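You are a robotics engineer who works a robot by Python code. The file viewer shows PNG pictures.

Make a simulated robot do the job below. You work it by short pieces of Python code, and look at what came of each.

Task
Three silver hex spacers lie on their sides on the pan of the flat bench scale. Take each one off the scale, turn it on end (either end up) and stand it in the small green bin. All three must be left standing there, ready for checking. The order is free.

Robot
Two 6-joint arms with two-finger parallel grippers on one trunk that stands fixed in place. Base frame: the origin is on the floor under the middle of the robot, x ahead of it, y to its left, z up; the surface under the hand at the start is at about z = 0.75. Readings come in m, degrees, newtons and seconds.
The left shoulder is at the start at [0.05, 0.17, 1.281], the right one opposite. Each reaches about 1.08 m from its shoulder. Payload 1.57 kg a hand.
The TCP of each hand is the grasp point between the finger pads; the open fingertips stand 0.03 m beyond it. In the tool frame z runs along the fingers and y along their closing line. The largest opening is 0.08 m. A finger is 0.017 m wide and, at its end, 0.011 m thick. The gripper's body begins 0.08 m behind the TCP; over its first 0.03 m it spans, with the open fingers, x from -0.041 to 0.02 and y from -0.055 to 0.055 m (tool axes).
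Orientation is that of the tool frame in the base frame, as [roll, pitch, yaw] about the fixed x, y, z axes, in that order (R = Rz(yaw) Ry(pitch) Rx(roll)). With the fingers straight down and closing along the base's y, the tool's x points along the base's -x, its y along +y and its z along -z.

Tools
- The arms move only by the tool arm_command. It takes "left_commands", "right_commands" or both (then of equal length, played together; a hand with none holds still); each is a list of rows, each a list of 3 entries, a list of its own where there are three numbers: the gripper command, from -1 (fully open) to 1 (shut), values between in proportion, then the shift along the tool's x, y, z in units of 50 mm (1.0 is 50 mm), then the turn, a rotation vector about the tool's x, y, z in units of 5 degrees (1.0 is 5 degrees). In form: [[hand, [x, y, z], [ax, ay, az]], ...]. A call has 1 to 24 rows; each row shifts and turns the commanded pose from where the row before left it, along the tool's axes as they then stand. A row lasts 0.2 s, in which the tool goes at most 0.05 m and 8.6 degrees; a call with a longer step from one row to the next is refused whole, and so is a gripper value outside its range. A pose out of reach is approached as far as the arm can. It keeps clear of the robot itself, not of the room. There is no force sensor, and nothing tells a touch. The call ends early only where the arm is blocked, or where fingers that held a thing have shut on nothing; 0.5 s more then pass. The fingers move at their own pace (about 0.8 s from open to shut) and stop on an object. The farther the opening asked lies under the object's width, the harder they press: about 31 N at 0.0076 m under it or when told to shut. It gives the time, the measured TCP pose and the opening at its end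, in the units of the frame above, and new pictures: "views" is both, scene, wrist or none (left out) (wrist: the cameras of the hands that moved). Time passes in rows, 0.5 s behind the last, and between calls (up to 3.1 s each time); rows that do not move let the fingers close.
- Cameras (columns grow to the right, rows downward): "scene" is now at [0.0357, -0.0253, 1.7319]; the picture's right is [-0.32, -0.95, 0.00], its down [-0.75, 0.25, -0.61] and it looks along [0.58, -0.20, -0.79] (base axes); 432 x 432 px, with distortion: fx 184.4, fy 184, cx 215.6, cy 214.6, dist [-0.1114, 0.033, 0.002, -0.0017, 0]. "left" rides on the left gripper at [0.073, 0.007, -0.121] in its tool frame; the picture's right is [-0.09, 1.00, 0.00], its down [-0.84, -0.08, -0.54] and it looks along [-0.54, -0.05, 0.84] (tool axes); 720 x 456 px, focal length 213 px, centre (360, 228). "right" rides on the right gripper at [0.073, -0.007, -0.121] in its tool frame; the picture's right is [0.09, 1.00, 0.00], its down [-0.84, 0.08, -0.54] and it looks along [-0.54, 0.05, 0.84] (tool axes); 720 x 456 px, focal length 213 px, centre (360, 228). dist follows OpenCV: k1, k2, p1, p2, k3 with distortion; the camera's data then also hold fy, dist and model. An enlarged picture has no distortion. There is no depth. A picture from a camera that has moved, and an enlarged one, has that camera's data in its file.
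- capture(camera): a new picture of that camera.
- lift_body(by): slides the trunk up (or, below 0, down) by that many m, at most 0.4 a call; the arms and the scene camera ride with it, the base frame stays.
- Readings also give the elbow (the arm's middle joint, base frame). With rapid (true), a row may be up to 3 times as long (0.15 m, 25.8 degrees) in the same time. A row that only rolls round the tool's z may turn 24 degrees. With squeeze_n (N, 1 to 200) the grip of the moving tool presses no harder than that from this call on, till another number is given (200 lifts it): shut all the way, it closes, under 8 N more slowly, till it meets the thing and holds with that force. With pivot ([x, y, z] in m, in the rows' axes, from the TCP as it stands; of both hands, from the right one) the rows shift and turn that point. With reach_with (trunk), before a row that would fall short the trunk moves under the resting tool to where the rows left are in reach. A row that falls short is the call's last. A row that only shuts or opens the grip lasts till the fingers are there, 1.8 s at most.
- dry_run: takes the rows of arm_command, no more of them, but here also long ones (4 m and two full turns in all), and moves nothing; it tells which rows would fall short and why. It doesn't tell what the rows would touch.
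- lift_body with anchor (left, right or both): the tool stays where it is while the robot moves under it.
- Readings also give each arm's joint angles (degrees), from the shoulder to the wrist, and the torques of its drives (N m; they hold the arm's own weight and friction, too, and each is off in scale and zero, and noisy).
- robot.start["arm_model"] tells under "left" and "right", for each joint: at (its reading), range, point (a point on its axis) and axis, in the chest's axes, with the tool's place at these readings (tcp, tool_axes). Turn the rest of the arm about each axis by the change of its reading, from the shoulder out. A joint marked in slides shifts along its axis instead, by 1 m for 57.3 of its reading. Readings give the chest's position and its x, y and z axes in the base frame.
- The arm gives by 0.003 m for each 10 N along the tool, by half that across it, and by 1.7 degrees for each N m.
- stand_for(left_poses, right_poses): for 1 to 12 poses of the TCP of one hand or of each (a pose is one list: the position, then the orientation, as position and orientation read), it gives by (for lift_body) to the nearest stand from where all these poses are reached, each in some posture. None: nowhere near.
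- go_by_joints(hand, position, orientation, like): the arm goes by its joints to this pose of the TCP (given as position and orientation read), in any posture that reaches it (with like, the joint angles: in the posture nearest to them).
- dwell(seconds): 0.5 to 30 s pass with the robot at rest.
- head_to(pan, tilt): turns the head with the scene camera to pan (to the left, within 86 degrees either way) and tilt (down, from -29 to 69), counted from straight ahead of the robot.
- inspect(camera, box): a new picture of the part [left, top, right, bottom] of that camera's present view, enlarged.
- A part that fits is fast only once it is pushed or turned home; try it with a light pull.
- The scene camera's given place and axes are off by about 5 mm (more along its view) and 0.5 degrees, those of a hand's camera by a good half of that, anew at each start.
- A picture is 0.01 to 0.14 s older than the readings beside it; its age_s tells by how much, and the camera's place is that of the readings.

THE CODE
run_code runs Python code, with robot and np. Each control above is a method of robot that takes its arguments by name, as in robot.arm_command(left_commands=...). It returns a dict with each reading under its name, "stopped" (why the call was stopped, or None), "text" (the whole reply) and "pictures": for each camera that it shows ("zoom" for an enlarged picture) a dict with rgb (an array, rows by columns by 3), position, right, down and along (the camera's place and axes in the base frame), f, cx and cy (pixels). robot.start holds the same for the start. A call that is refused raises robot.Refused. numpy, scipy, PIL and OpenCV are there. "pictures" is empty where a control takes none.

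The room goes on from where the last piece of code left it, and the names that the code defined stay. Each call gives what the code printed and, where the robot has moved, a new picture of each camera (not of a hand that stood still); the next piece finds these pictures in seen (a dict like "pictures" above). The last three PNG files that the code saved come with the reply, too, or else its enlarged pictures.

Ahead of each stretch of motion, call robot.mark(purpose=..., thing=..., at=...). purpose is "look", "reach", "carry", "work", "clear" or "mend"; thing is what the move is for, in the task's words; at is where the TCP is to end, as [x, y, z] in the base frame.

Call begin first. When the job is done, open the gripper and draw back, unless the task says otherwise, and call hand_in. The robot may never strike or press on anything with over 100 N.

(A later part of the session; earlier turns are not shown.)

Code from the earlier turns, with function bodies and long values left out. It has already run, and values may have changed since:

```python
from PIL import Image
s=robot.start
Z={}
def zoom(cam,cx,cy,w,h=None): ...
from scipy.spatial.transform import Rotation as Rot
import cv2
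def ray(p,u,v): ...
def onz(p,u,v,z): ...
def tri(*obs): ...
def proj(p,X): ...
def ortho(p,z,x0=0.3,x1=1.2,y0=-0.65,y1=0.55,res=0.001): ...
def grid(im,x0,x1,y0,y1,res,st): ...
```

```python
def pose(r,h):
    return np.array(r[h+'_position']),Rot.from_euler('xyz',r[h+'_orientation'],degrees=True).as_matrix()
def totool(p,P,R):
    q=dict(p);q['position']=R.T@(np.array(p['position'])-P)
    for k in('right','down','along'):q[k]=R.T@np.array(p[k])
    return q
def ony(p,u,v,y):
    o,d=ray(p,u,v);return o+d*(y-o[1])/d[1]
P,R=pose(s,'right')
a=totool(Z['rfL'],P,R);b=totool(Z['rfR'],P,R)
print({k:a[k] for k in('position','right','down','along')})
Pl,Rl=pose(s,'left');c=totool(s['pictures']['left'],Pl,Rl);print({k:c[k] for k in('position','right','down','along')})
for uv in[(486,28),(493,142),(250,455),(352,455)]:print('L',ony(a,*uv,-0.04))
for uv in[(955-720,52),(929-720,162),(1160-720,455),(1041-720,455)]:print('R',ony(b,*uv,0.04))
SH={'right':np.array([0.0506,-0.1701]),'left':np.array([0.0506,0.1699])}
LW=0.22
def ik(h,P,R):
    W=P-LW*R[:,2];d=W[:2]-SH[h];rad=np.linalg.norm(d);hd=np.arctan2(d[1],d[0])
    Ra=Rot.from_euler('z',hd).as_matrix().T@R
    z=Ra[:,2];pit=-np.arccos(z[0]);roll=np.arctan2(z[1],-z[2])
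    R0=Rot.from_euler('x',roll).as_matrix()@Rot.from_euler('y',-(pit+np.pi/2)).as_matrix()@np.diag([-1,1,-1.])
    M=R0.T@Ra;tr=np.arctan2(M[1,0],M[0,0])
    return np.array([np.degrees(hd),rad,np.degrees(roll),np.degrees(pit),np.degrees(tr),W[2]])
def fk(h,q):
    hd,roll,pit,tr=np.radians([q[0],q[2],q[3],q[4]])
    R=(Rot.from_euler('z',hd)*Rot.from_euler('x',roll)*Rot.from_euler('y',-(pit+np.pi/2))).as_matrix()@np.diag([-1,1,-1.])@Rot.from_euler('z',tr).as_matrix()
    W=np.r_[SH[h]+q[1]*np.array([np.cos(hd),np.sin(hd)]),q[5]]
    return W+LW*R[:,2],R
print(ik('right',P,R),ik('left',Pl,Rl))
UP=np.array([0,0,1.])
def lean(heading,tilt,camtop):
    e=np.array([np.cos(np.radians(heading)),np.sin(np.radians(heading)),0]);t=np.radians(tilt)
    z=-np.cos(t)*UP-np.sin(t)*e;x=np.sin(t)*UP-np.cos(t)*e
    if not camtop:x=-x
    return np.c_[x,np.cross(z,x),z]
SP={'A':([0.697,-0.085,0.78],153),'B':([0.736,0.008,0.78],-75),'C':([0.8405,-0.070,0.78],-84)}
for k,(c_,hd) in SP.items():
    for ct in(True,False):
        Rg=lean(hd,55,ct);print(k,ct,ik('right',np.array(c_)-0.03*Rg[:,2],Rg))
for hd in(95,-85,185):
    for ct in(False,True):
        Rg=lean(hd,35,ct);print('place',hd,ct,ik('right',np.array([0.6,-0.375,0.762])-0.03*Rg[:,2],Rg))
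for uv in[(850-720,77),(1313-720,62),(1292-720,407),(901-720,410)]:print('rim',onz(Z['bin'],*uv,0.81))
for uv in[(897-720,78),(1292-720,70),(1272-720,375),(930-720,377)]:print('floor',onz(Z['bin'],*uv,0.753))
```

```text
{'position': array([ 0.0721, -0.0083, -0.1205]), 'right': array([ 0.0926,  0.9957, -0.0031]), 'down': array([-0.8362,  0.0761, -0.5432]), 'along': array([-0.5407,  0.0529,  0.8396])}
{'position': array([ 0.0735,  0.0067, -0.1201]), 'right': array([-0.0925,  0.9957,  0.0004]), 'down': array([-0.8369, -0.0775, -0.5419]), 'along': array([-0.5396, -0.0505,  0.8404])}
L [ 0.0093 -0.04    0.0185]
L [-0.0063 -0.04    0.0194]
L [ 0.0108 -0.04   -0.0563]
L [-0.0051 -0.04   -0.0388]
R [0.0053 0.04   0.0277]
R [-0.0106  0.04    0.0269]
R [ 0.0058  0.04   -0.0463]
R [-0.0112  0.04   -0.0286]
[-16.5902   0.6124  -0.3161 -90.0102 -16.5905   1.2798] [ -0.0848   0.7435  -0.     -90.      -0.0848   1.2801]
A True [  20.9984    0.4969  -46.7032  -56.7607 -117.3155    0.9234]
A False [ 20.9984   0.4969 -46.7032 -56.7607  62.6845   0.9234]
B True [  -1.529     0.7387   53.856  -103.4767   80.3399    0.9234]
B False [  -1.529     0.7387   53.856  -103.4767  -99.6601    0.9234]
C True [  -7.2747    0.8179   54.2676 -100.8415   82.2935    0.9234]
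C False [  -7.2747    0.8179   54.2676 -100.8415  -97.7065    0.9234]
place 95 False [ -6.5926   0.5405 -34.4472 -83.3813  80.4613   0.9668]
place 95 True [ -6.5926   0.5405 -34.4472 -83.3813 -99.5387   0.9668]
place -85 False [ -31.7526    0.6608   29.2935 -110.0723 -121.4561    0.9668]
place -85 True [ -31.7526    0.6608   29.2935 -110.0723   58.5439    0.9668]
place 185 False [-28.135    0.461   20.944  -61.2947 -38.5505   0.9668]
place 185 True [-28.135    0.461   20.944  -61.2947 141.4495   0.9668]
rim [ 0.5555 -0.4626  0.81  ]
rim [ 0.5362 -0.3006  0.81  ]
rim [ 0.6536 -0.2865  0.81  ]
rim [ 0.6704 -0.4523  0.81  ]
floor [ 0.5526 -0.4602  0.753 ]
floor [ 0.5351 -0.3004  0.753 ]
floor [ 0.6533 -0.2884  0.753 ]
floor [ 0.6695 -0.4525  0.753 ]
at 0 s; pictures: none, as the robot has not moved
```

```python
def prof(n,ramp=3):
    v=np.minimum(1,np.minimum(np.arange(1,n+1),np.arange(n,0,-1))/(ramp+0.0))
    return np.cumsum(v)/v.sum()
def path(P0,R0,P1,R1,n,ramp=3):
    W0=P0-LW*R0[:,2];W1=P1-LW*R1[:,2];w=Rot.from_matrix(R0.T@R1).as_rotvec();out=[]
    for t in prof(n,ramp):
        R=R0@Rot.from_rotvec(w*t).as_matrix();out.append((W0+(W1-W0)*t+LW*R[:,2],R))
    return out
def jpath(h,P0,R0,P1,R1,n,ramp=3):
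    q0=ik(h,P0,R0);q1=ik(h,P1,R1)
    return [fk(h,q0+(q1-q0)*t) for t in prof(n,ramp)]
def G(w):return float(np.clip(1-2*w/0.08,-1,1))
def torows(P,R,poses,g):
    rows=[]
    for i,(P1,R1) in enumerate(poses):
        gi=g[i] if np.ndim(g) else g
        rows.append([float(gi),(R.T@(P1-P)/0.05).tolist(),(np.degrees(Rot.from_matrix(R.T@R1).as_rotvec())/5).tolist()]);P,R=P1,R1
    return rows
def stats(rows):return len(rows),max(np.linalg.norm(r[1]) for r in rows)*.05,max(np.linalg.norm(r[2]) for r in rows)*5
def level(P1,R1,P0,R0):
    P1=np.array(P1,float);P1[2]=(P0-LW*R0[:,2])[2]+LW*R1[2,2];return P1
R0r=Rot.from_euler('xyz',[-179.83,-0.03,180],degrees=True).as_matrix()
CMD={'right':(np.array(s['right_position']),R0r),'left':pose(s,'left')}
RA=lean(153,55,True)
tipA=np.array([0.6972,-0.0847,0.78])
PA=level(tipA-0.028*RA[:,2],RA,*CMD['right'])
RL=lean(170,65,False);WL=np.r_[SH['left']+0.415*np.array([np.cos(np.radians(13)),np.sin(np.radians(13))]),0]
PL=level(WL+LW*RL[:,2],RL,*CMD['left'])
pr=path(*CMD['right'],PA,RA,22);pl=jpath('left',*CMD['left'],PL,RL,22)
for (a_,b_) in zip(pr,pl):print(a_[0],ik('right',*a_),b_[0])
print(ik('left',PL,RL))
rr=torows(*CMD['right'],pr,np.linspace(-1,G(0.028),22));rl=torows(*CMD['left'],pl,-1)
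print(stats(rr),stats(rl))
print(robot.dry_run(right_commands=rr,left_commands=rl)['text'])
```

```text
[ 0.6341 -0.3448  1.0599] [-16.1659   0.6087  -1.395  -89.8966 -18.4576   1.2798] [0.7922 0.1691 1.0601]
[ 0.6286 -0.3423  1.0603] [-15.1966   0.6016  -3.8334 -89.6453 -22.0658   1.2798] [0.7886 0.1696 1.0605]
[ 0.6218 -0.3387  1.0617] [-13.6999   0.5913  -7.4552 -89.0655 -27.416    1.2798] [0.7831 0.1703 1.0617]
[ 0.6168 -0.335   1.064 ] [-12.1514   0.5815 -11.014  -88.2565 -32.6851   1.2798] [0.7776 0.171  1.0637]
[ 0.6134 -0.3308  1.067 ] [-10.5508   0.5721 -14.4892 -87.2358 -37.8687   1.2798] [0.7722 0.1718 1.0665]
[ 0.6116 -0.3261  1.0709] [ -8.898    0.5631 -17.8628 -86.0221 -42.9658   1.2798] [0.7667 0.1727 1.07  ]
[ 0.6114 -0.3204  1.0755] [ -7.1933   0.5547 -21.1186 -84.6347 -47.9792   1.2798] [0.7611 0.1738 1.0743]
[ 0.6127 -0.3137  1.0807] [ -5.4374   0.5467 -24.2425 -83.0929 -52.9145   1.2798] [0.7554 0.1751 1.0792]
[ 0.6153 -0.3056  1.0864] [ -3.6314   0.5393 -27.2215 -81.4157 -57.781    1.2798] [0.7495 0.1767 1.0849]
[ 0.619  -0.2961  1.0925] [ -1.7768   0.5324 -30.0434 -79.6214 -62.5907   1.2798] [0.7435 0.1787 1.0911]
[ 0.6237 -0.285   1.0989] [  0.1242   0.5261 -32.6963 -77.7275 -67.3582   1.2798] [0.7372 0.181  1.098 ]
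[ 0.6292 -0.2721  1.1055] [  2.0692   0.5204 -35.1681 -75.7503 -72.1005   1.2798] [0.7306 0.1837 1.1054]
[ 0.6353 -0.2574  1.1122] [  4.055    0.5153 -37.4457 -73.7056 -76.8369   1.2798] [0.7237 0.1868 1.1133]
[ 0.6416 -0.2407  1.1187] [  6.078    0.5108 -39.5152 -71.6082 -81.5884   1.2798] [0.7164 0.1904 1.1216]
[ 0.6481 -0.2222  1.1252] [  8.1341   0.507  -41.3609 -69.4722 -86.378    1.2798] [0.7087 0.1945 1.1303]
[ 0.6545 -0.2018  1.1313] [ 10.2187   0.5038 -42.9658 -67.3117 -91.2305   1.2798] [0.7005 0.199  1.1394]
[ 0.6605 -0.1795  1.137 ] [ 12.3268   0.5014 -44.3108 -65.141  -96.1723   1.2798] [0.6918 0.204  1.1487]
[ 0.666  -0.1555  1.1421] [  14.453     0.4996  -45.3751  -62.9749 -101.2312    1.2798] [0.6826 0.2095 1.1581]
[ 0.6706 -0.1299  1.1467] [  16.5916    0.4984  -46.136   -60.8297 -106.4369    1.2798] [0.6728 0.2154 1.1678]
[ 0.6743 -0.1027  1.1505] [  18.7367    0.498   -46.5695  -58.7234 -111.8196    1.2798] [0.6624 0.2218 1.1774]
[ 0.6761 -0.0839  1.1527] [  20.1674    0.4982  -46.6645  -57.3507 -115.5219    1.2798] [0.6551 0.2263 1.1839]
[ 0.6768 -0.0743  1.1536] [  20.8823    0.4983  -46.651   -56.6763 -117.4107    1.2798] [0.6513 0.2286 1.1871]
[ 13.       0.415  -39.9605 -33.4611  45.1256   1.2801]
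(22, np.float64(0.027656710747349857), np.float64(7.800871087033936)) (22, np.float64(0.015596019305997064), np.float64(3.754792855544939))
every row is in reach
at 0 s; pictures: scene
```

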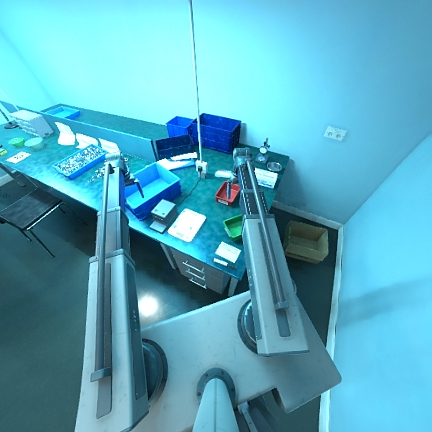

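```python
print('trunk plate edge',[onz(s['pictures']['scene'],*uv,1.16) for uv in[(141,328),(249,291),(340,378)]])
Z['r0T']=zoom('right',520,170,120);Z['l0T']=zoom('left',222,62,120)
Z['r0b1']=zoom('right',315,90,120);Z['r0b2']=zoom('right',385,90,120);Z['r0b3']=zoom('right',315,140,120);Z['r0b4']=zoom('right',385,140,120)
def show(r):
    for k in('stopped','t','right_position','right_orientation','right_grip_width','right_joint angles','right_joint torques','left_position','left_orientation','chest position'):
        print(k,r.get(k),end='; ')
    print()
robot.mark(purpose='reach',thing='first silver hex spacer',at=(tipA-0.028*RA[:,2]).tolist())
r=robot.arm_command(right_commands=rr,left_commands=rl,views='both');show(r)
CMD['right']=(PA,RA);CMD['left']=(PL,RL)
print(PA,Rot.from_matrix(RA).as_euler('xyz',degrees=True))
r1=r
```

```text
trunk plate edge [array([0.1475, 0.1528, 1.16  ]), array([ 0.1464, -0.1698,  1.16  ]), array([-0.1247, -0.2955,  1.16  ])]
stopped None; t 5.9; right_position [0.6775, -0.0752, 1.1545]; right_orientation [179.7, -55.1, -26.4]; right_grip_width 0.0269; right_joint angles [-20.8, 0.0, 1.9, 3.7, -46.7, -56.5, -117.7]; right_joint torques [0.04, -0.01, 0.0, 0.03, -0.59, 0.37, -0.01]; left_position [0.6499, 0.2306, 1.1868]; left_orientation [179.9, 65.0, 169.7]; chest position [0.0015, 0.0009, 1.2811]; 
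[ 0.6768 -0.0743  1.1536] [180. -55. -27.]
at 6 s; pictures: scene, right, left, 033_zoom.png, 034_zoom.png, 035_zoom.png
```

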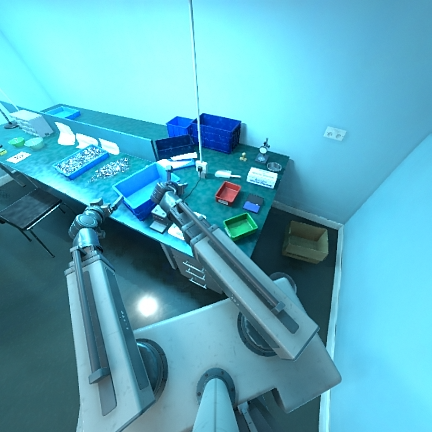

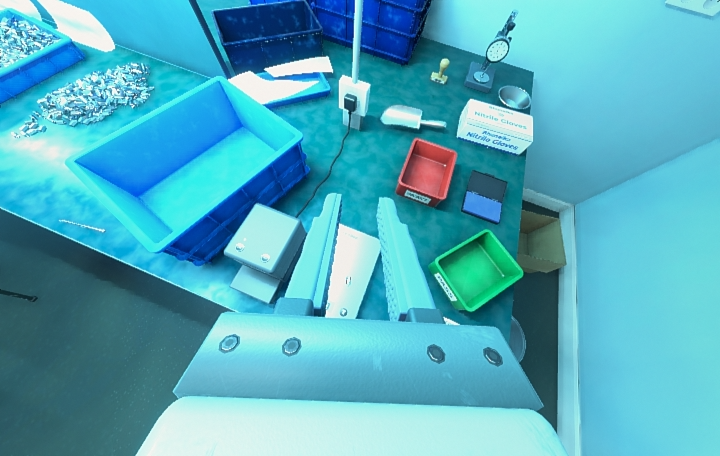

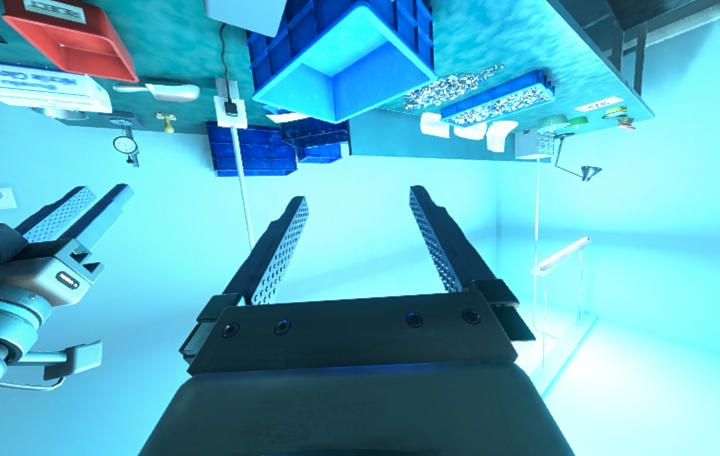

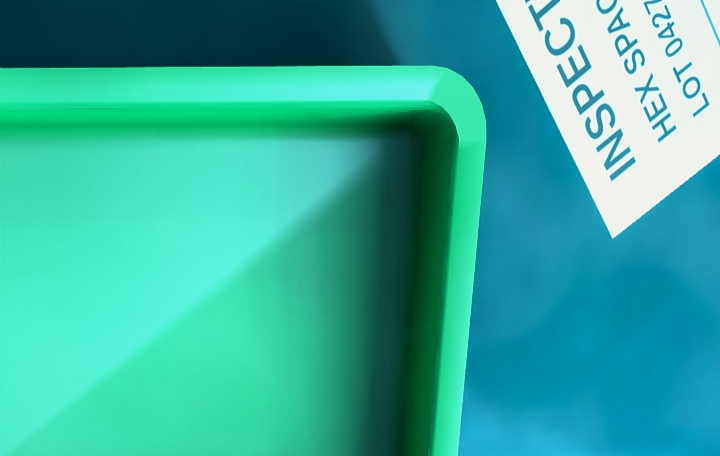

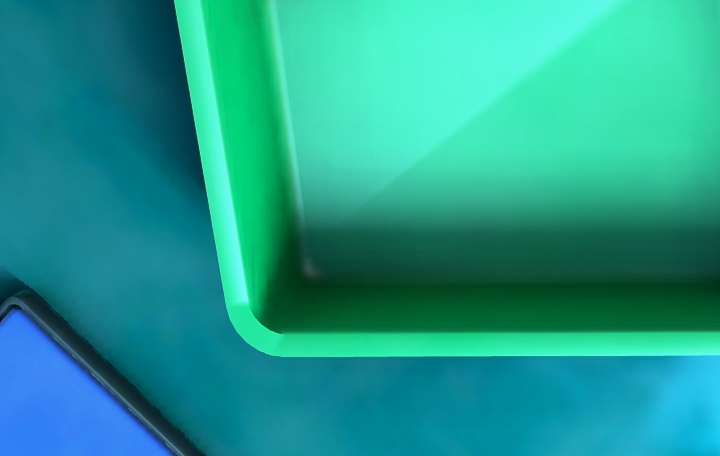

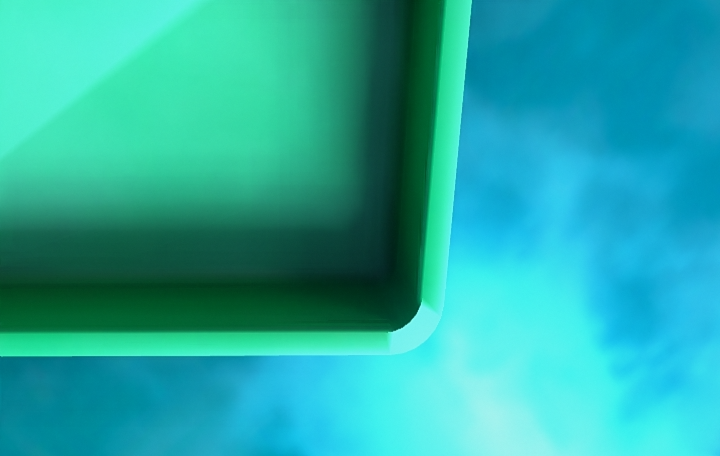

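```python
Z['r1f']=zoom('right',360,225,120);Z['r1A']=zoom('right',348,292,90);Z['r1bin']=zoom('right',476,270,140)
Z['l1hand']=robot.inspect(camera='left',box=[0,170,200,410])['pictures']['zoom']
Z['s1bin']=zoom('scene',240,227,50)
Image.fromarray(np.hstack([Z['r1f']['rgb'],Z['r1A']['rgb']])).save('a.png')
Image.fromarray(np.hstack([Z['r1bin']['rgb'],Z['l1hand']['rgb']])).save('b.png')
Image.fromarray(Z['s1bin']['rgb']).resize((864,864),Image.LANCZOS).save('c.png')
P,R=pose(r1,'right');a1=totool(Z['r1f'],P,R);print({k:a1[k] for k in('position','right','down','along')})
a1=totool(Z['r1f'],PA,RA);print({k:a1[k] for k in('position','right','down','along')})
print(r1['text'])
print(robot.capture(camera='right')['text'])
```

```text
{'position': array([ 0.0743, -0.0074, -0.1197]), 'right': array([ 0.0908,  0.9958, -0.0027]), 'down': array([-0.8374,  0.0749, -0.5414]), 'along': array([-0.5389,  0.0514,  0.8408])}
{'position': array([ 0.0754, -0.0069, -0.1195]), 'right': array([0.0968, 0.9953, 0.0005]), 'down': array([-0.8379,  0.0817, -0.5397]), 'along': array([-0.5371,  0.0518,  0.8419])}
t: 5.9
left_position: [0.6499, 0.2306, 1.1868]
left_orientation: [179.9, 65.0, 169.7]
left_grip_width: 0.0799
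left_joint angles: [13.2, 0.0, 0.1, 0.7, 40.3, -33.7, -45.7]
left_joint torques: [-0.4, 0.0, -0.15, -0.25, 0.28, 0.7, 0.03]
left_elbow: [0.3587, 0.2419, 1.2799]
right_position: [0.6775, -0.0752, 1.1545]
right_orientation: [179.7, -55.1, -26.4]
right_grip_width: 0.0269
right_joint angles: [-20.8, 0.0, 1.9, 3.7, -46.7, -56.5, -117.7]
right_joint torques: [0.04, -0.01, 0.0, 0.03, -0.59, 0.37, -0.01]
right_elbow: [0.4216, -0.0284, 1.2808]
left joints allow a turn about the tool's z of: [120.0, -210.0]
right joints allow a turn about the tool's z of: [290.0, -50.0]
trunk travel left (down, up): [-0.786, 0.184]
chest position: [0.0015, 0.0009, 1.2811]
chest axes: [[1.0, 0.0, -0.0009], [0.0, 1.0, -0.0003], [0.0009, 0.0003, 1.0]]
head pan, tilt: [-18.8, 52.1]
taken
at 6 s; pictures: a.png, b.png, c.png
```

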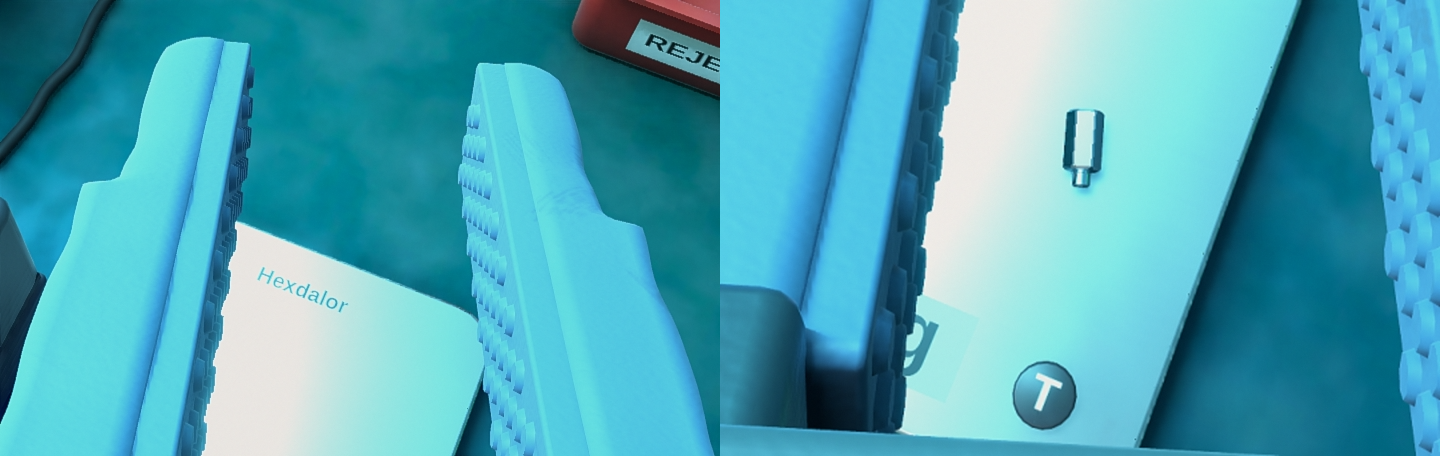

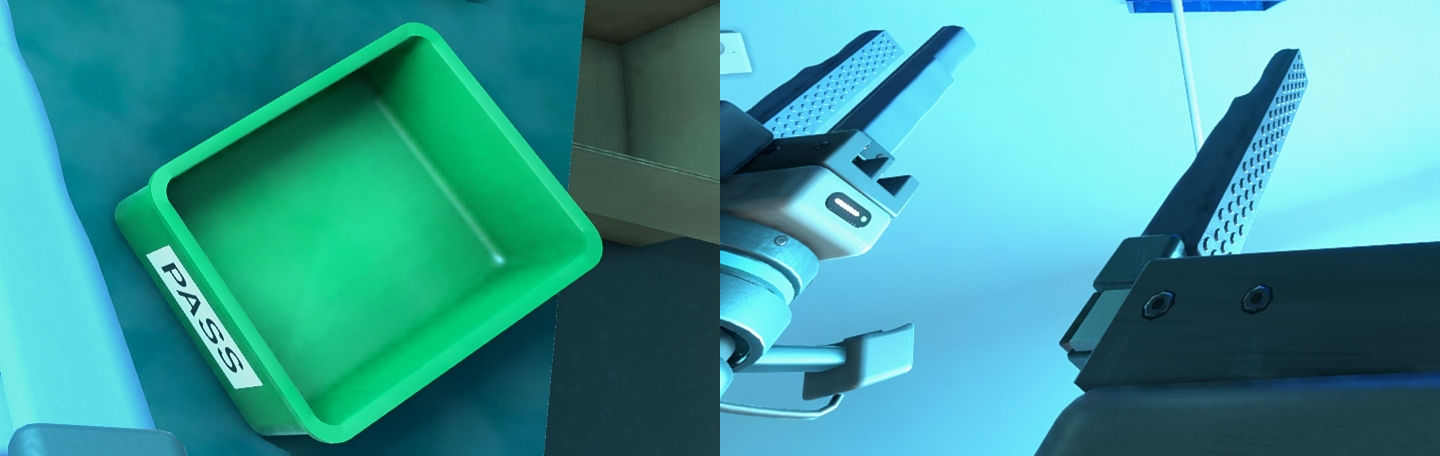

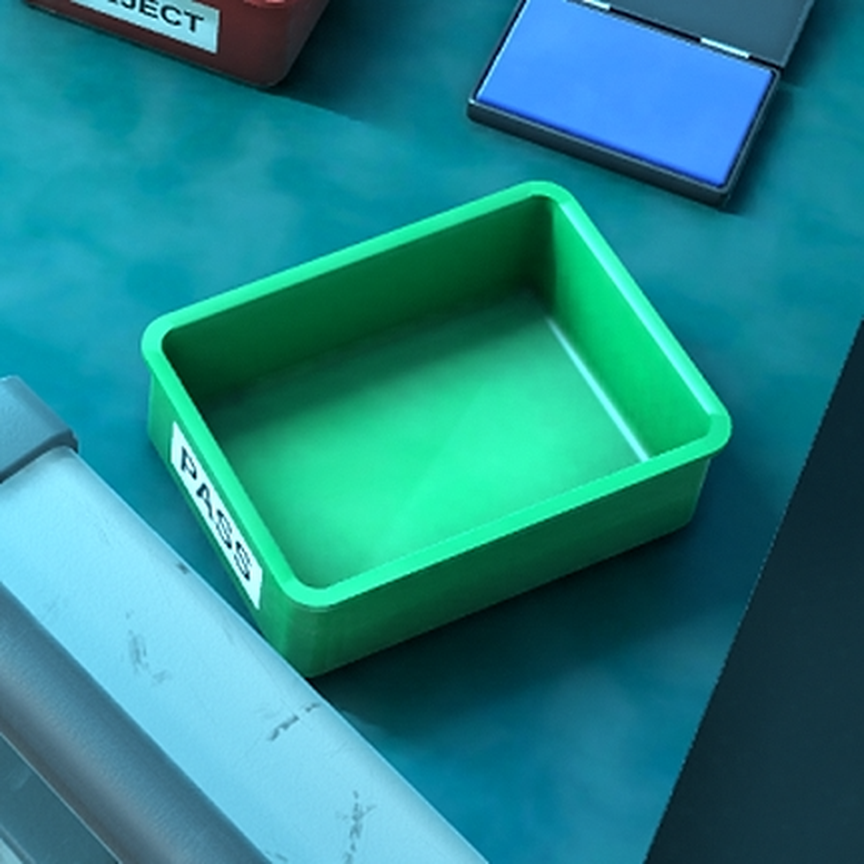

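```python
def orth(M):
    U,_,Vt=np.linalg.svd(M);return U@Vt
RC=orth(np.c_[[0.0922,0.9957,0.0],[-0.8372,0.0775,-0.5415],[-0.5392,0.0499,0.8407]]);PC=np.array([0.0733,-0.0070,-0.1205])
def nom(p):
    q=dict(p);q['position']=PC;q['right'],q['down'],q['along']=RC.T;return q
def campose(p):
    R=orth(np.c_[p['right'],p['down'],p['along']])@RC.T
    return np.array(p['position'])-R@PC,R
def shifted(p,d):
    q=dict(p);q['position']=np.array(p['position'])+d;return q
for w in(0.0269,0.0275,0.028):
    d=(0.080-w)/2
    print(w,tri((shifted(nom(Z['rfL']),[0,d,0]),486,28),(nom(Z['r1f']),249,43)),tri((shifted(nom(Z['rfR']),[0,-d,0]),235,52),(nom(Z['r1f']),477,64)))
for k in('rfL','r1f'):
    P,R=campose(Z[k]);print(P,Rot.from_matrix(R).as_euler('xyz',degrees=True),ik('right',P,R))
print('A stud',tri((Z['lA'],360,132),(Z['rA'],423,182),(Z['r1A'],361,186)),tri((Z['rA'],423,182),(Z['r1A'],361,186)))
print('A bore',tri((Z['lA'],365,307),(Z['rA'],322,281),(Z['r1A'],365.5,111)),tri((Z['rA'],322,281),(Z['r1A'],365.5,111)))
print('T',tri((Z['l1'],263,85),(Z['r1'],396,84),(Z['r1A'],325,395)))
print('bin rim',tri((Z['bin'],1287-720,403),(Z['r1bin'],168,187)),tri((Z['bin'],1311-720,62),(Z['r1bin'],328,425)),tri((Z['bin'],852-720,63),(Z['r1bin'],589,245)),tri((Z['bin'],903-720,405),(Z['r1bin'],413,36)))
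print('bin floor',tri((Z['bin'],900-720,82),(Z['r1bin'],503,263)),tri((Z['bin'],933-720,374),(Z['r1bin'],362,68)))
print('label',tri((Z['lbin'],197,204),(Z['r1bin'],146,256)),tri((Z['lbin'],107,193),(Z['r1bin'],168,245)))
print('bin foot',tri((Z['lbin'],281,290),(Z['r1bin'],115,212)))
```

```text
0.0269 (array([ 0.0065, -0.0149,  0.0284]), [0.2, 0.2]) (array([0.0073, 0.0139, 0.0267]), [0.0, 0.0])
0.0275 (array([ 0.0073, -0.0148,  0.0267]), [0.2, 0.2]) (array([0.008 , 0.0136, 0.025 ]), [0.0, 0.0])
0.028 (array([ 0.0079, -0.0147,  0.0253]), [0.2, 0.2]) (array([0.0087, 0.0134, 0.0236]), [0.0, 0.0])
[ 0.6385 -0.347   1.06  ] [-179.8869    0.0005 -179.9764] [-16.7086   0.6138  -0.1082 -89.967  -16.7321   1.28  ]
[ 0.6787 -0.0756  1.1549] [179.6618 -55.1214 -26.5389] [  20.6725    0.4993  -46.6635  -56.4318 -117.7876    1.2807]
A stud (array([ 0.6842, -0.0791,  0.7766]), [0.7, 1.7, 1.9]) (array([ 0.6837, -0.08  ,  0.7788]), [1.6, 1.6])
A bore (array([ 0.7029, -0.0885,  0.7764]), [0.7, 1.3, 1.4]) (array([ 0.7024, -0.0892,  0.7785]), [1.1, 1.1])
T (array([ 0.6363, -0.049 ,  0.7733]), [0.5, 1.3, 1.8])
bin rim (array([ 0.6491, -0.2897,  0.8166]), [1.6, 1.6]) (array([ 0.5348, -0.3013,  0.8123]), [1.7, 1.7]) (array([ 0.5496, -0.4598,  0.8141]), [2.0, 2.0]) (array([ 0.6666, -0.4509,  0.8079]), [2.2, 2.2])
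bin floor (array([ 0.5519, -0.4558,  0.7644]), [2.3, 2.3]) (array([ 0.6639, -0.4475,  0.7667]), [0.8, 0.8])
label (array([ 0.6255, -0.2892,  0.763 ]), [1.2, 1.2]) (array([ 0.6258, -0.2892,  0.7891]), [1.0, 1.0])
bin foot (array([ 0.6509, -0.2913,  0.7518]), [1.5, 1.5])
at 6 s; pictures: none, as the robot has not moved
```

```python
r=robot.lift_body(by=-0.328);show(r);r2=r
Z['r2']=robot.capture(camera='right')['pictures']['right']
Z['l2']=robot.capture(camera='left')['pictures']['left']
def zat(cam,full,X,w):
    u,v=proj(full,np.array(X))[0];h=w*456/720
    u=np.clip(u,w/2,720-w/2);v=np.clip(v,h/2,456-h/2)
    return zoom(cam,u,v,w)
Z['r2A']=zoom('right',360,215,100)
Z['l2A']=zat('left',Z['l2'],[0.695,-0.084,0.795],100)
Z['r2B']=zat('right',Z['r2'],SP['B'][0],60);Z['r2C']=zat('right',Z['r2'],SP['C'][0],60)
Z['l2B']=zat('left',Z['l2'],SP['B'][0],60)
P,R=campose(Z['r2']);print(P,Rot.from_matrix(R).as_euler('xyz',degrees=True),ik('right',P,R))
Image.fromarray(np.hstack([Z['r2A']['rgb'],Z['l2A']['rgb']])).save('a.png')
Image.fromarray(np.hstack([Z['r2B']['rgb'],Z['r2C']['rgb']])).save('b.png')
```

```text
stopped None; t 10.0; right_position [0.6779, -0.0752, 0.8252]; right_orientation [179.6, -55.1, -26.4]; right_grip_width 0.0269; right_joint angles [-20.8, 0.0, 1.9, 3.7, -46.6, -56.5, -117.8]; right_joint torques [0.55, 0.0, 0.05, 0.16, -0.51, 0.37, -0.04]; left_position [0.6509, 0.2299, 0.8594]; left_orientation [179.9, 64.9, 169.7]; chest position [0.0008, 0.0007, 0.9521]; 
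[ 0.6773 -0.0745  0.8259] [179.5585 -54.8931 -26.4678] [  20.8155    0.4989  -46.5119  -56.6819 -117.8315    0.9524]
at 10 s; pictures: scene, right, left, a.png, b.png
```

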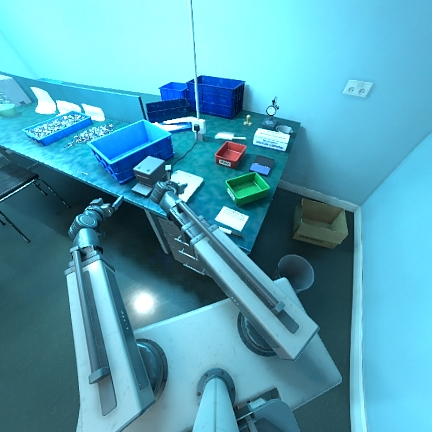

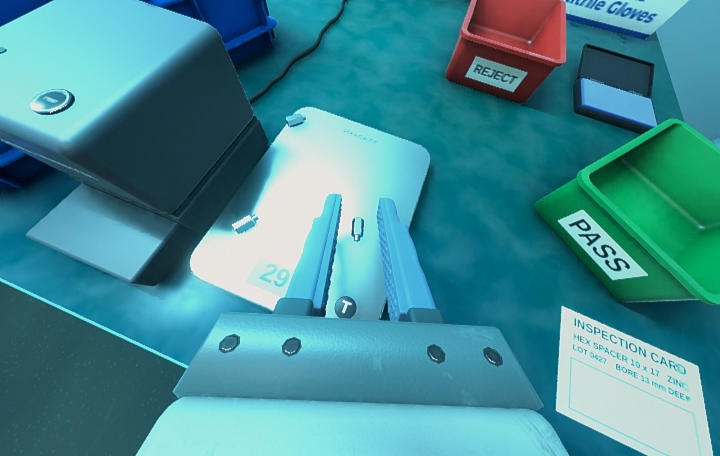

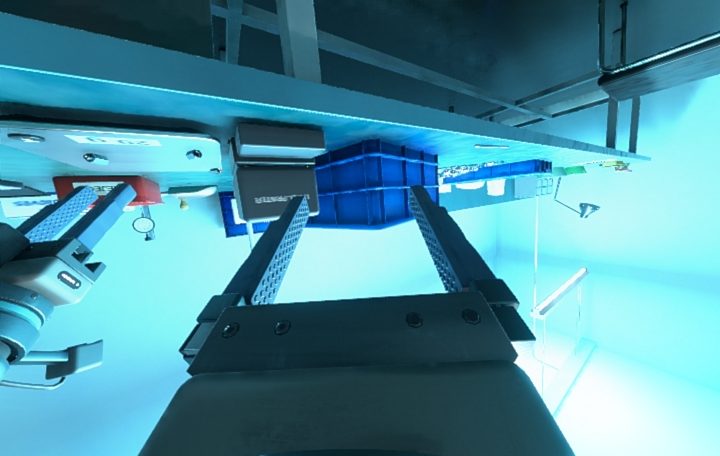

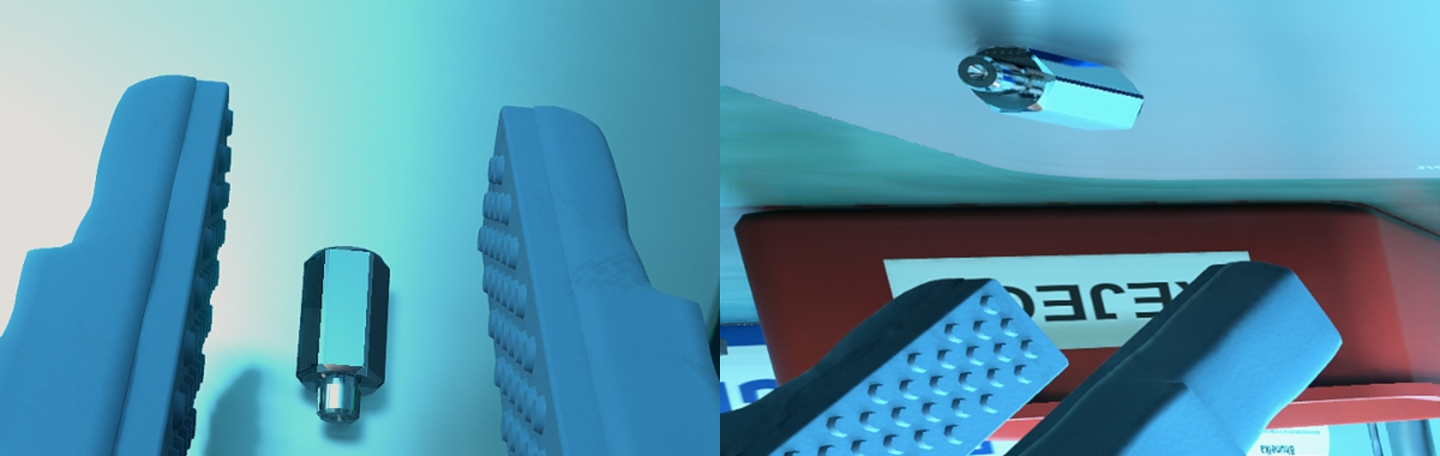

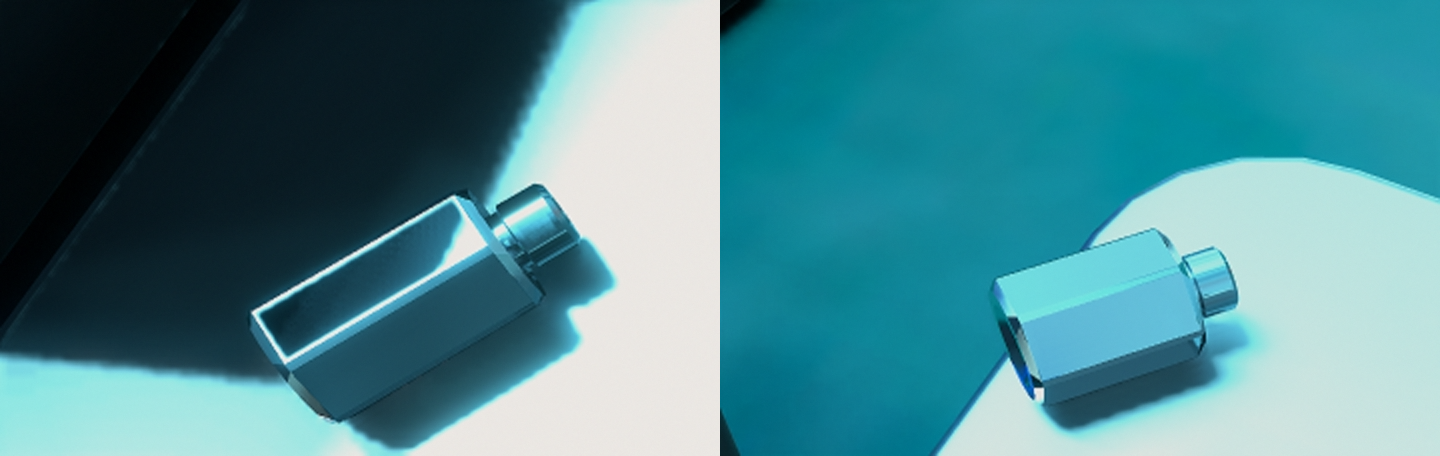

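```python
from scipy.optimize import least_squares
a,b=Z['r2A'],Z['l2A']
pts={'top near bore':((326,250),(412,128)),'top near stud':((319,364),(320,110)),'side bore':((304,263),(424,97)),'side stud':((296,376),(335,78)),'stud':((338,416),(256,72)),'finger +x':((501,106),(347,361)),'finger -x':((484,238),(271,279))}
T={}
P2,R2=campose(a)
for k,(u,v) in pts.items():
    T[k],e=tri((a,*u),(b,*v));print(k,T[k],e,R2.T@(T[k]-P2))
zt=(T['top near bore'][2]+T['top near stud'][2])/2
def topface(p,uvs,z):
    X=np.array([onz(p,*uv,z) for uv in uvs]) # bore,bore,stud,stud
    d=X[2:].mean(0)-X[:2].mean(0)
    return X.mean(0),np.degrees(np.arctan2(d[1],d[0])),np.linalg.norm(d),np.linalg.norm(X[0]-X[1]),np.linalg.norm(X[2]-X[3])
print('A',topface(a,[(326,250),(370,252),(363,367),(319,364)],zt))
print('A mid',topface(a,[(304,263),(390,269),(384,382),(296,376)],zt-0.005))
print('B',topface(Z['r2B'],[(250,312),(287,364),(487,243),(455,194)],zt))
print('C',topface(Z['r2C'],[(276,279),(298,315),(459,262),(435,229)],zt))
for x in(0.0085,-0.0085):print(x,P2+R2@[x,0.0144,0.03],proj(b,P2+R2@[x,0.0144,0.03]),proj(a,P2+R2@[x,0.0144,0.03]))
```

```text
top near bore [ 0.7027 -0.084   0.7775] [1.2, 1.2] [-0.0241 -0.0032  0.0499]
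top near stud [ 0.6887 -0.0771  0.7776] [1.1, 1.1] [-0.033  -0.0031  0.037 ]
side bore [ 0.704  -0.0818  0.7726] [1.1, 1.1] [-0.028  -0.0058  0.0527]
side stud [ 0.6899 -0.0746  0.7728] [1.2, 1.2] [-0.0369 -0.0058  0.0397]
stud [ 0.6829 -0.0775  0.7728] [1.1, 1.1] [-0.0398 -0.0001  0.0357]
finger +x [ 0.6965 -0.0994  0.8142] [1.1, 1.1] [0.0067 0.0135 0.0299]
finger -x [ 0.6879 -0.0953  0.8016] [1.2, 1.2] [-0.0091  0.0137  0.0293]
A (array([ 0.6934, -0.0835,  0.7775]), np.float64(153.20257791171306), np.float64(0.015644080093117574), np.float64(0.005631629341688004), np.float64(0.0054652656208263265))
A mid (array([ 0.6934, -0.0837,  0.7725]), np.float64(153.1632655571193), np.float64(0.015754163591112404), np.float64(0.011279918187304762), np.float64(0.0111982400084249))
B (array([0.734 , 0.0091, 0.7775]), np.float64(-74.73722785034043), np.float64(0.01566682757230992), np.float64(0.005169325549267609), np.float64(0.004870761542717099))
C (array([ 0.8395, -0.0696,  0.7775]), np.float64(-84.01953363539717), np.float64(0.015623009812913067), np.float64(0.004923060001965798), np.float64(0.00474004200330191))
0.0085 [ 0.6971 -0.1007  0.8156] [[338.8377 368.9039]] [[504.7263  83.6886]]
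-0.0085 [ 0.6883 -0.0963  0.8017] [[258.895  278.9697]] [[483.0052 223.7072]]
at 10 s; pictures: none, as the robot has not moved
```

```python
def move(P1,R1,n,g,ramp=3,joint=False,**kw):
    P0,R0=CMD['right'];P1=level(P1,R1,P0,R0)
    ps=jpath('right',P0,R0,P1,R1,n,ramp) if joint else path(P0,R0,P1,R1,n,ramp)
    rows=torows(P0,R0,ps,g)
    t=robot.dry_run(right_commands=rows)['text']
    if 'every row is in reach' not in t: raise RuntimeError(t)
    r=robot.arm_command(right_commands=rows,**kw);CMD['right']=(P1,R1);show(r);return r
def lift(by):
    r=robot.lift_body(by=by);show(r)
    for h in CMD:CMD[h]=(CMD[h][0]+[0,0,by],CMD[h][1])
    return r
for h in CMD:CMD[h]=(CMD[h][0]+[0,0,-0.328],CMD[h][1])
def hv(d):return np.array([np.cos(np.radians(d)),np.sin(np.radians(d)),0])
P1=CMD['right'][0]+0.0032*hv(153.2)
robot.mark(purpose='reach',thing='first silver hex spacer',at=(P1+[0,0,-0.0328]).tolist())
move(P1,RA,1,G(0.028))
r=lift(-0.0328)
Z['r3A']=zoom('right',360,215,100);Z['l3A']=zat('left',Z['l2'],[0.695,-0.084,0.78],100)
Image.fromarray(np.hstack([Z['r3A']['rgb'],Z['l3A']['rgb']])).save('a.png')
print(CMD['right'][0])
```

```text
stopped None; t 11.3; right_position [0.6746, -0.0735, 0.8265]; right_orientation [179.5, -55.1, -26.4]; right_grip_width 0.0269; right_joint angles [-21.0, 0.0, 1.8, 3.6, -46.9, -56.7, -117.5]; right_joint torques [-0.41, 0.01, 0.07, 0.14, -0.68, 0.44, 0.04]; left_position [0.6507, 0.2297, 0.8595]; left_orientation [179.9, 64.9, 169.7]; chest position [0.0007, 0.0006, 0.9523]; 
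stopped None; t 12.3; right_position [0.6741, -0.0734, 0.7938]; right_orientation [179.7, -55.0, -26.4]; right_grip_width 0.0269; right_joint angles [-21.1, 0.0, 1.8, 3.6, -46.8, -56.8, -117.5]; right_joint torques [-0.03, -0.02, -0.01, 0.1, -0.51, 0.31, -0.05]; left_position [0.6503, 0.2301, 0.8263]; left_orientation [179.9, 64.9, 169.7]; chest position [0.0015, 0.0004, 0.92]; 
[ 0.6739 -0.0728  0.7928]
at 12 s; pictures: scene, right, left, a.png
```

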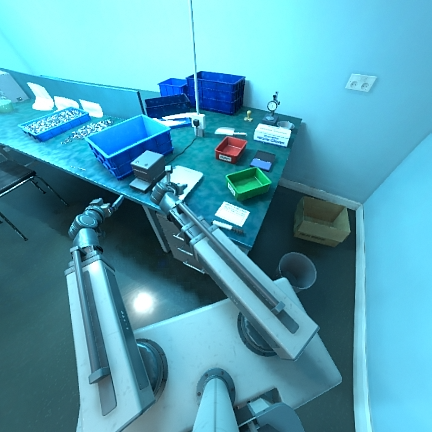

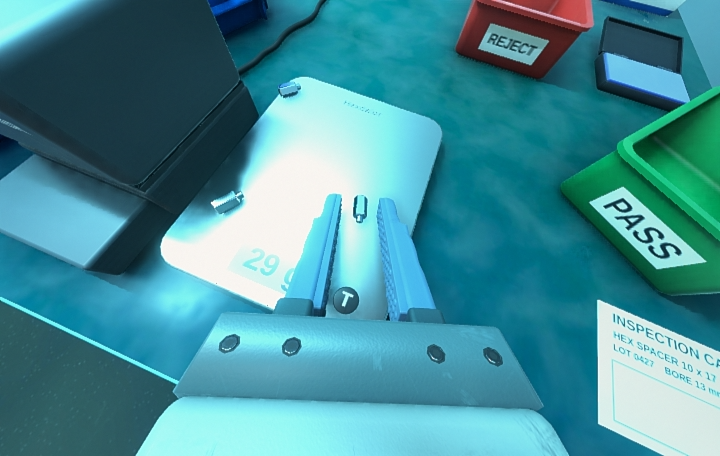

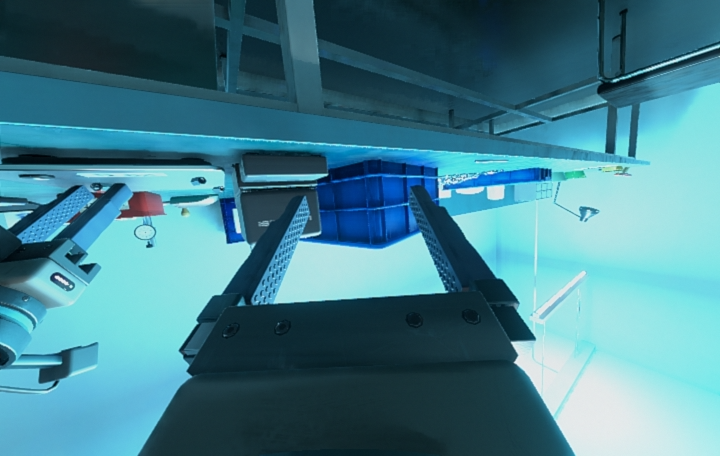

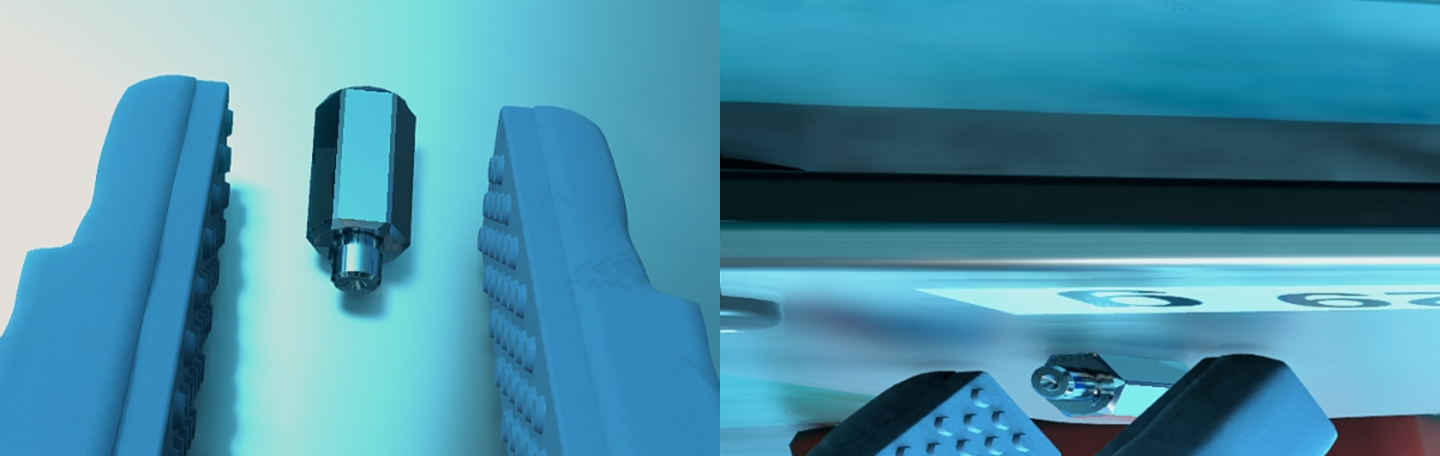

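```python
a,b=Z['r3A'],Z['l3A'];P3,R3=campose(a)
for k,(u,v) in {'side stud':((307,234),(405,382)),'top near stud':((335,218),(395,415)),'stud':((355,283),(328,381)),'finger -x':((484,238),(264,372))}.items():
    X,e=tri((a,*u),(b,*v));print(k,X,e,R3.T@(X-P3))
print(P3,ik('right',P3,R3))
for z in(0.7765,0.7775,0.7785,0.7795):
    print(z,topface(a,[(342,89),(393,93),(387,223),(335,218)],z), topface(Z['r2A'],[(326,250),(370,252),(363,367),(319,364)],z))
Z['l3A2']=zoom('left',100,188,80);Image.fromarray(Z['l3A2']['rgb'][::-1,::-1]).save('a.png')
```

```text
side stud [ 0.6901 -0.0748  0.7737] [1.1, 1.1] [-0.0071 -0.006   0.0233]
top near stud [ 0.6889 -0.077   0.7786] [1.3, 1.3] [-0.0031 -0.0035  0.0204]
stud [ 0.6828 -0.0773  0.7736] [1.0, 1.0] [-0.0102 -0.0005  0.019 ]
finger -x [ 0.6838 -0.0934  0.7706] [1.2, 1.2] [-0.008   0.0134  0.0274]
[ 0.674  -0.0733  0.7929] [  21.096     0.496   -46.7313  -56.8279 -117.4953    0.9191]
0.7765 (array([ 0.6943, -0.084 ,  0.7765]), np.float64(153.58415691951052), np.float64(0.015784642419802885), np.float64(0.005609781206931666), np.float64(0.0055224109657606105)) (array([ 0.6938, -0.0837,  0.7765]), np.float64(153.20257791171315), np.float64(0.015733932043344088), np.float64(0.00566397466824552), np.float64(0.00549665543547915))
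0.7775 (array([ 0.6938, -0.0837,  0.7775]), np.float64(153.58415691951052), np.float64(0.015676156904890107), np.float64(0.005571226009633141), np.float64(0.005484456251219304)) (array([ 0.6934, -0.0835,  0.7775]), np.float64(153.20257791171315), np.float64(0.01564583611924924), np.float64(0.005632261484212772), np.float64(0.005465879089255845))
0.7785 (array([ 0.6933, -0.0834,  0.7785]), np.float64(153.5841569195104), np.float64(0.015567671389977347), np.float64(0.005532670812334714), np.float64(0.0054465015366780365)) (array([ 0.6931, -0.0833,  0.7785]), np.float64(153.202577911713), np.float64(0.015557740195154282), np.float64(0.005600548300180011), np.float64(0.005435102743032614))
0.7795 (array([ 0.6929, -0.0831,  0.7795]), np.float64(153.58415691951038), np.float64(0.015459185875064577), np.float64(0.005494115615036165), np.float64(0.00540854682213673)) (array([ 0.6927, -0.083 ,  0.7795]), np.float64(153.20257791171304), np.float64(0.015469644271059424), np.float64(0.00556883511614733), np.float64(0.005404326396809285))
at 12 s; pictures: a.png
```

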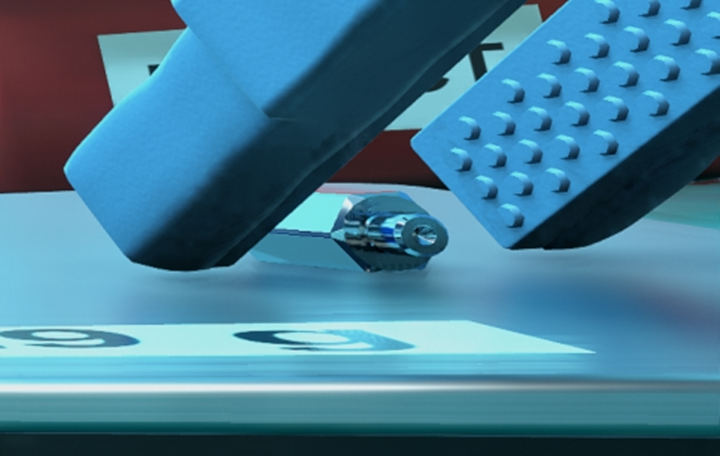

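```python
ZERO=[0,0,0]
r=robot.arm_command(right_commands=[[1,ZERO,ZERO]],squeeze_n=20);show(r)
Z['r4A']=zoom('right',360,215,100);Z['l4A']=zoom('left',100,188,80)
Image.fromarray(np.hstack([Z['r4A']['rgb'],Z['l4A']['rgb'][::-1,::-1]])).save('a.png')
```

```text
stopped None; t 13.8; right_position [0.6746, -0.0737, 0.794]; right_orientation [180.0, -55.2, -26.9]; right_grip_width 0.011; right_joint angles [-21.0, 0.0, 1.8, 3.6, -46.9, -56.5, -117.3]; right_joint torques [-0.1, 0.01, -1.31, -1.16, -0.4, 0.14, -0.05]; left_position [0.6503, 0.23, 0.8262]; left_orientation [179.9, 64.9, 169.7]; chest position [0.0015, 0.0005, 0.9201];
at 14 s; pictures: scene, right, a.png
```

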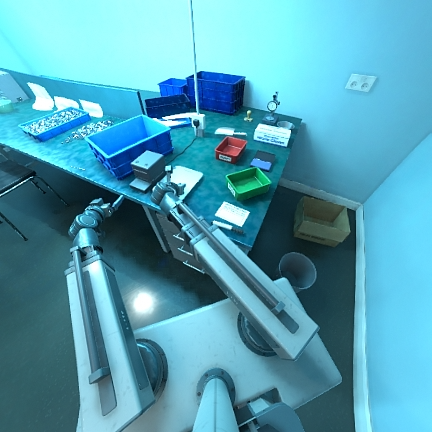

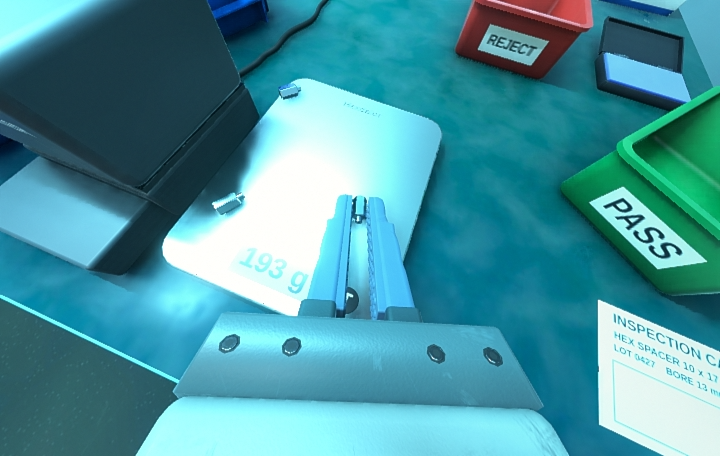

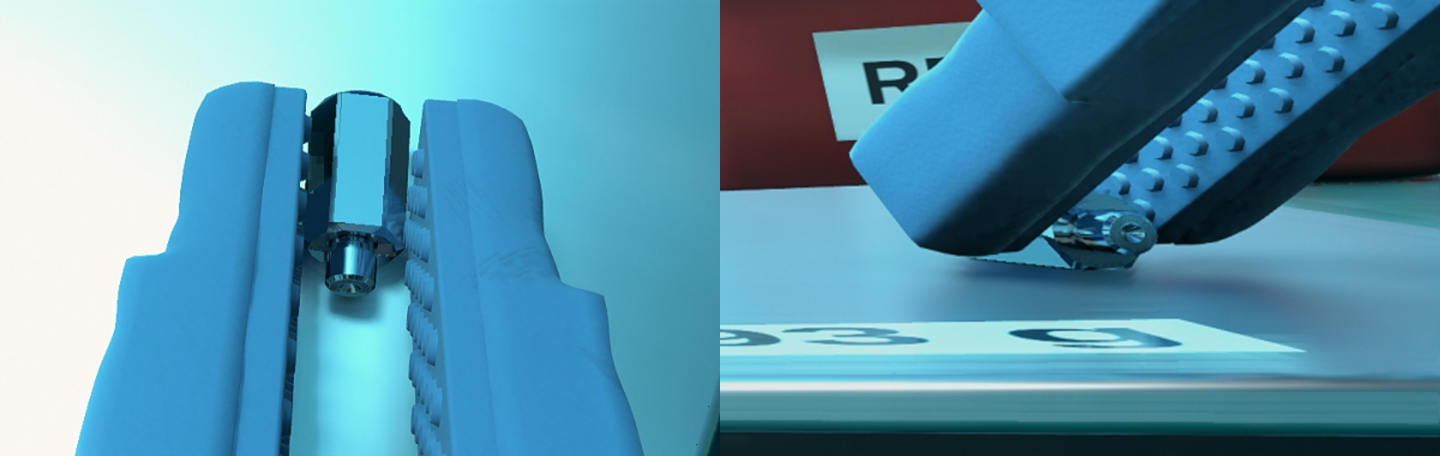

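```python
BINC=np.array([0.601,-0.3755,0.757]);BL=hv(96.7);BS=hv(6.7)
BASE=np.array([0.002,-0.0005,0.0364])
RpA=lean(-95,35,False);spotA=BINC+0.04*BL
PpA=spotA-RpA@BASE
robot.mark(purpose='carry',thing='first silver hex spacer',at=PpA.tolist())
r=lift(0.175)
Z['r5A']=zoom('right',360,215,100);Z['l5A']=zoom('left',100,188,80)
Image.fromarray(np.hstack([Z['r5A']['rgb'],Z['l5A']['rgb'][::-1,::-1]])).save('a.png')
ps=path(*CMD['right'],level(PpA,RpA,*CMD['right']),RpA,17)
for P_,R_ in ps:print(P_+R_@BASE,P_+R_@PC,ik('right',P_,R_))
print(stats(torows(*CMD['right'],ps,1)))
```

```text
stopped None; t 16.3; right_position [0.6736, -0.0739, 0.968]; right_orientation [179.7, -55.1, -26.6]; right_grip_width 0.011; right_joint angles [-21.1, 0.0, 1.8, 3.6, -47.0, -56.6, -117.3]; right_joint torques [-0.03, -0.01, -0.08, -0.03, -0.67, 0.46, 0.05]; left_position [0.6493, 0.2308, 1.0007]; left_orientation [179.9, 64.8, 169.8]; chest position [0.0016, 0.0009, 1.093]; 
[ 0.6987 -0.0964  0.9422] [ 0.6271 -0.0541  1.0933] [  19.9133    0.4938  -44.5227  -57.0423 -117.5073    1.094 ]
[ 0.6924 -0.1154  0.9299] [ 0.6278 -0.0801  1.0859] [  17.3957    0.4898  -39.9869  -57.4866 -118.2585    1.094 ]
[ 0.6824 -0.1416  0.9125] [ 0.6281 -0.1181  1.0745] [  13.5535    0.4856  -33.1576  -58.4798 -119.5929    1.094 ]
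[ 0.6719 -0.1654  0.8966] [ 0.6275 -0.1546  1.0628] [   9.6617    0.4836  -26.4023  -59.9307 -121.0507    1.094 ]
[ 0.6613 -0.1868  0.8824] [ 0.6261 -0.1897  1.0512] [   5.7556    0.4838  -19.8409  -61.8829 -122.4782    1.094 ]
[ 0.6507 -0.206   0.8703] [ 0.6239 -0.2232  1.0398] [   1.8714    0.4863  -13.5774  -64.3451 -123.7269    1.094 ]
[ 0.6405 -0.2232  0.8604] [ 0.6212 -0.2552  1.0287] [  -1.9562    0.491    -7.6851  -67.2923 -124.6703    1.094 ]
[ 0.6308 -0.2386  0.8528] [ 0.6179 -0.2858  1.0182] [  -5.6951    0.4978   -2.1979  -70.673  -125.2133    1.094 ]
[ 0.6218 -0.2526  0.8477] [ 0.6143 -0.3148  1.0084] [  -9.318     0.5067    2.8883  -74.418  -125.2922    1.094 ]
[ 0.6138 -0.2654  0.8451] [ 0.6104 -0.3424  0.9994] [ -12.8026    0.5175    7.6101  -78.4483 -124.8699    1.094 ]
[ 0.6071 -0.2773  0.8452] [ 0.6065 -0.3687  0.9914] [ -16.1326    0.5302   12.0271  -82.682  -123.9272    1.094 ]
[ 0.6016 -0.2887  0.8478] [ 0.6026 -0.3938  0.9846] [ -19.2971    0.5445   16.2142  -87.0381 -122.4547    1.094 ]
[ 0.5977 -0.3     0.853 ] [ 0.5988 -0.4177  0.979 ] [ -22.2902    0.5605   20.2543  -91.4385 -120.4463    1.094 ]
[ 0.5955 -0.3113  0.8606] [ 0.5954 -0.4406  0.9748] [ -25.1106    0.5779   24.2335  -95.8078 -117.895     1.094 ]
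[ 0.595  -0.3231  0.8706] [ 0.5923 -0.4627  0.9719] [ -27.7602    0.5966   28.2374 -100.0723 -114.7901    1.094 ]
[ 0.5957 -0.3315  0.8785] [ 0.5906 -0.4771  0.9708] [ -29.434     0.6097   30.961  -102.8211 -112.406     1.094 ]
[ 0.5963 -0.3358  0.8828] [ 0.5899 -0.4842  0.9705] [ -30.2438    0.6165   32.3477 -104.159  -111.118     1.094 ]
(17, np.float64(0.03182686798211093), np.float64(7.214788115738706))
at 16 s; pictures: scene, right, left, a.png
```

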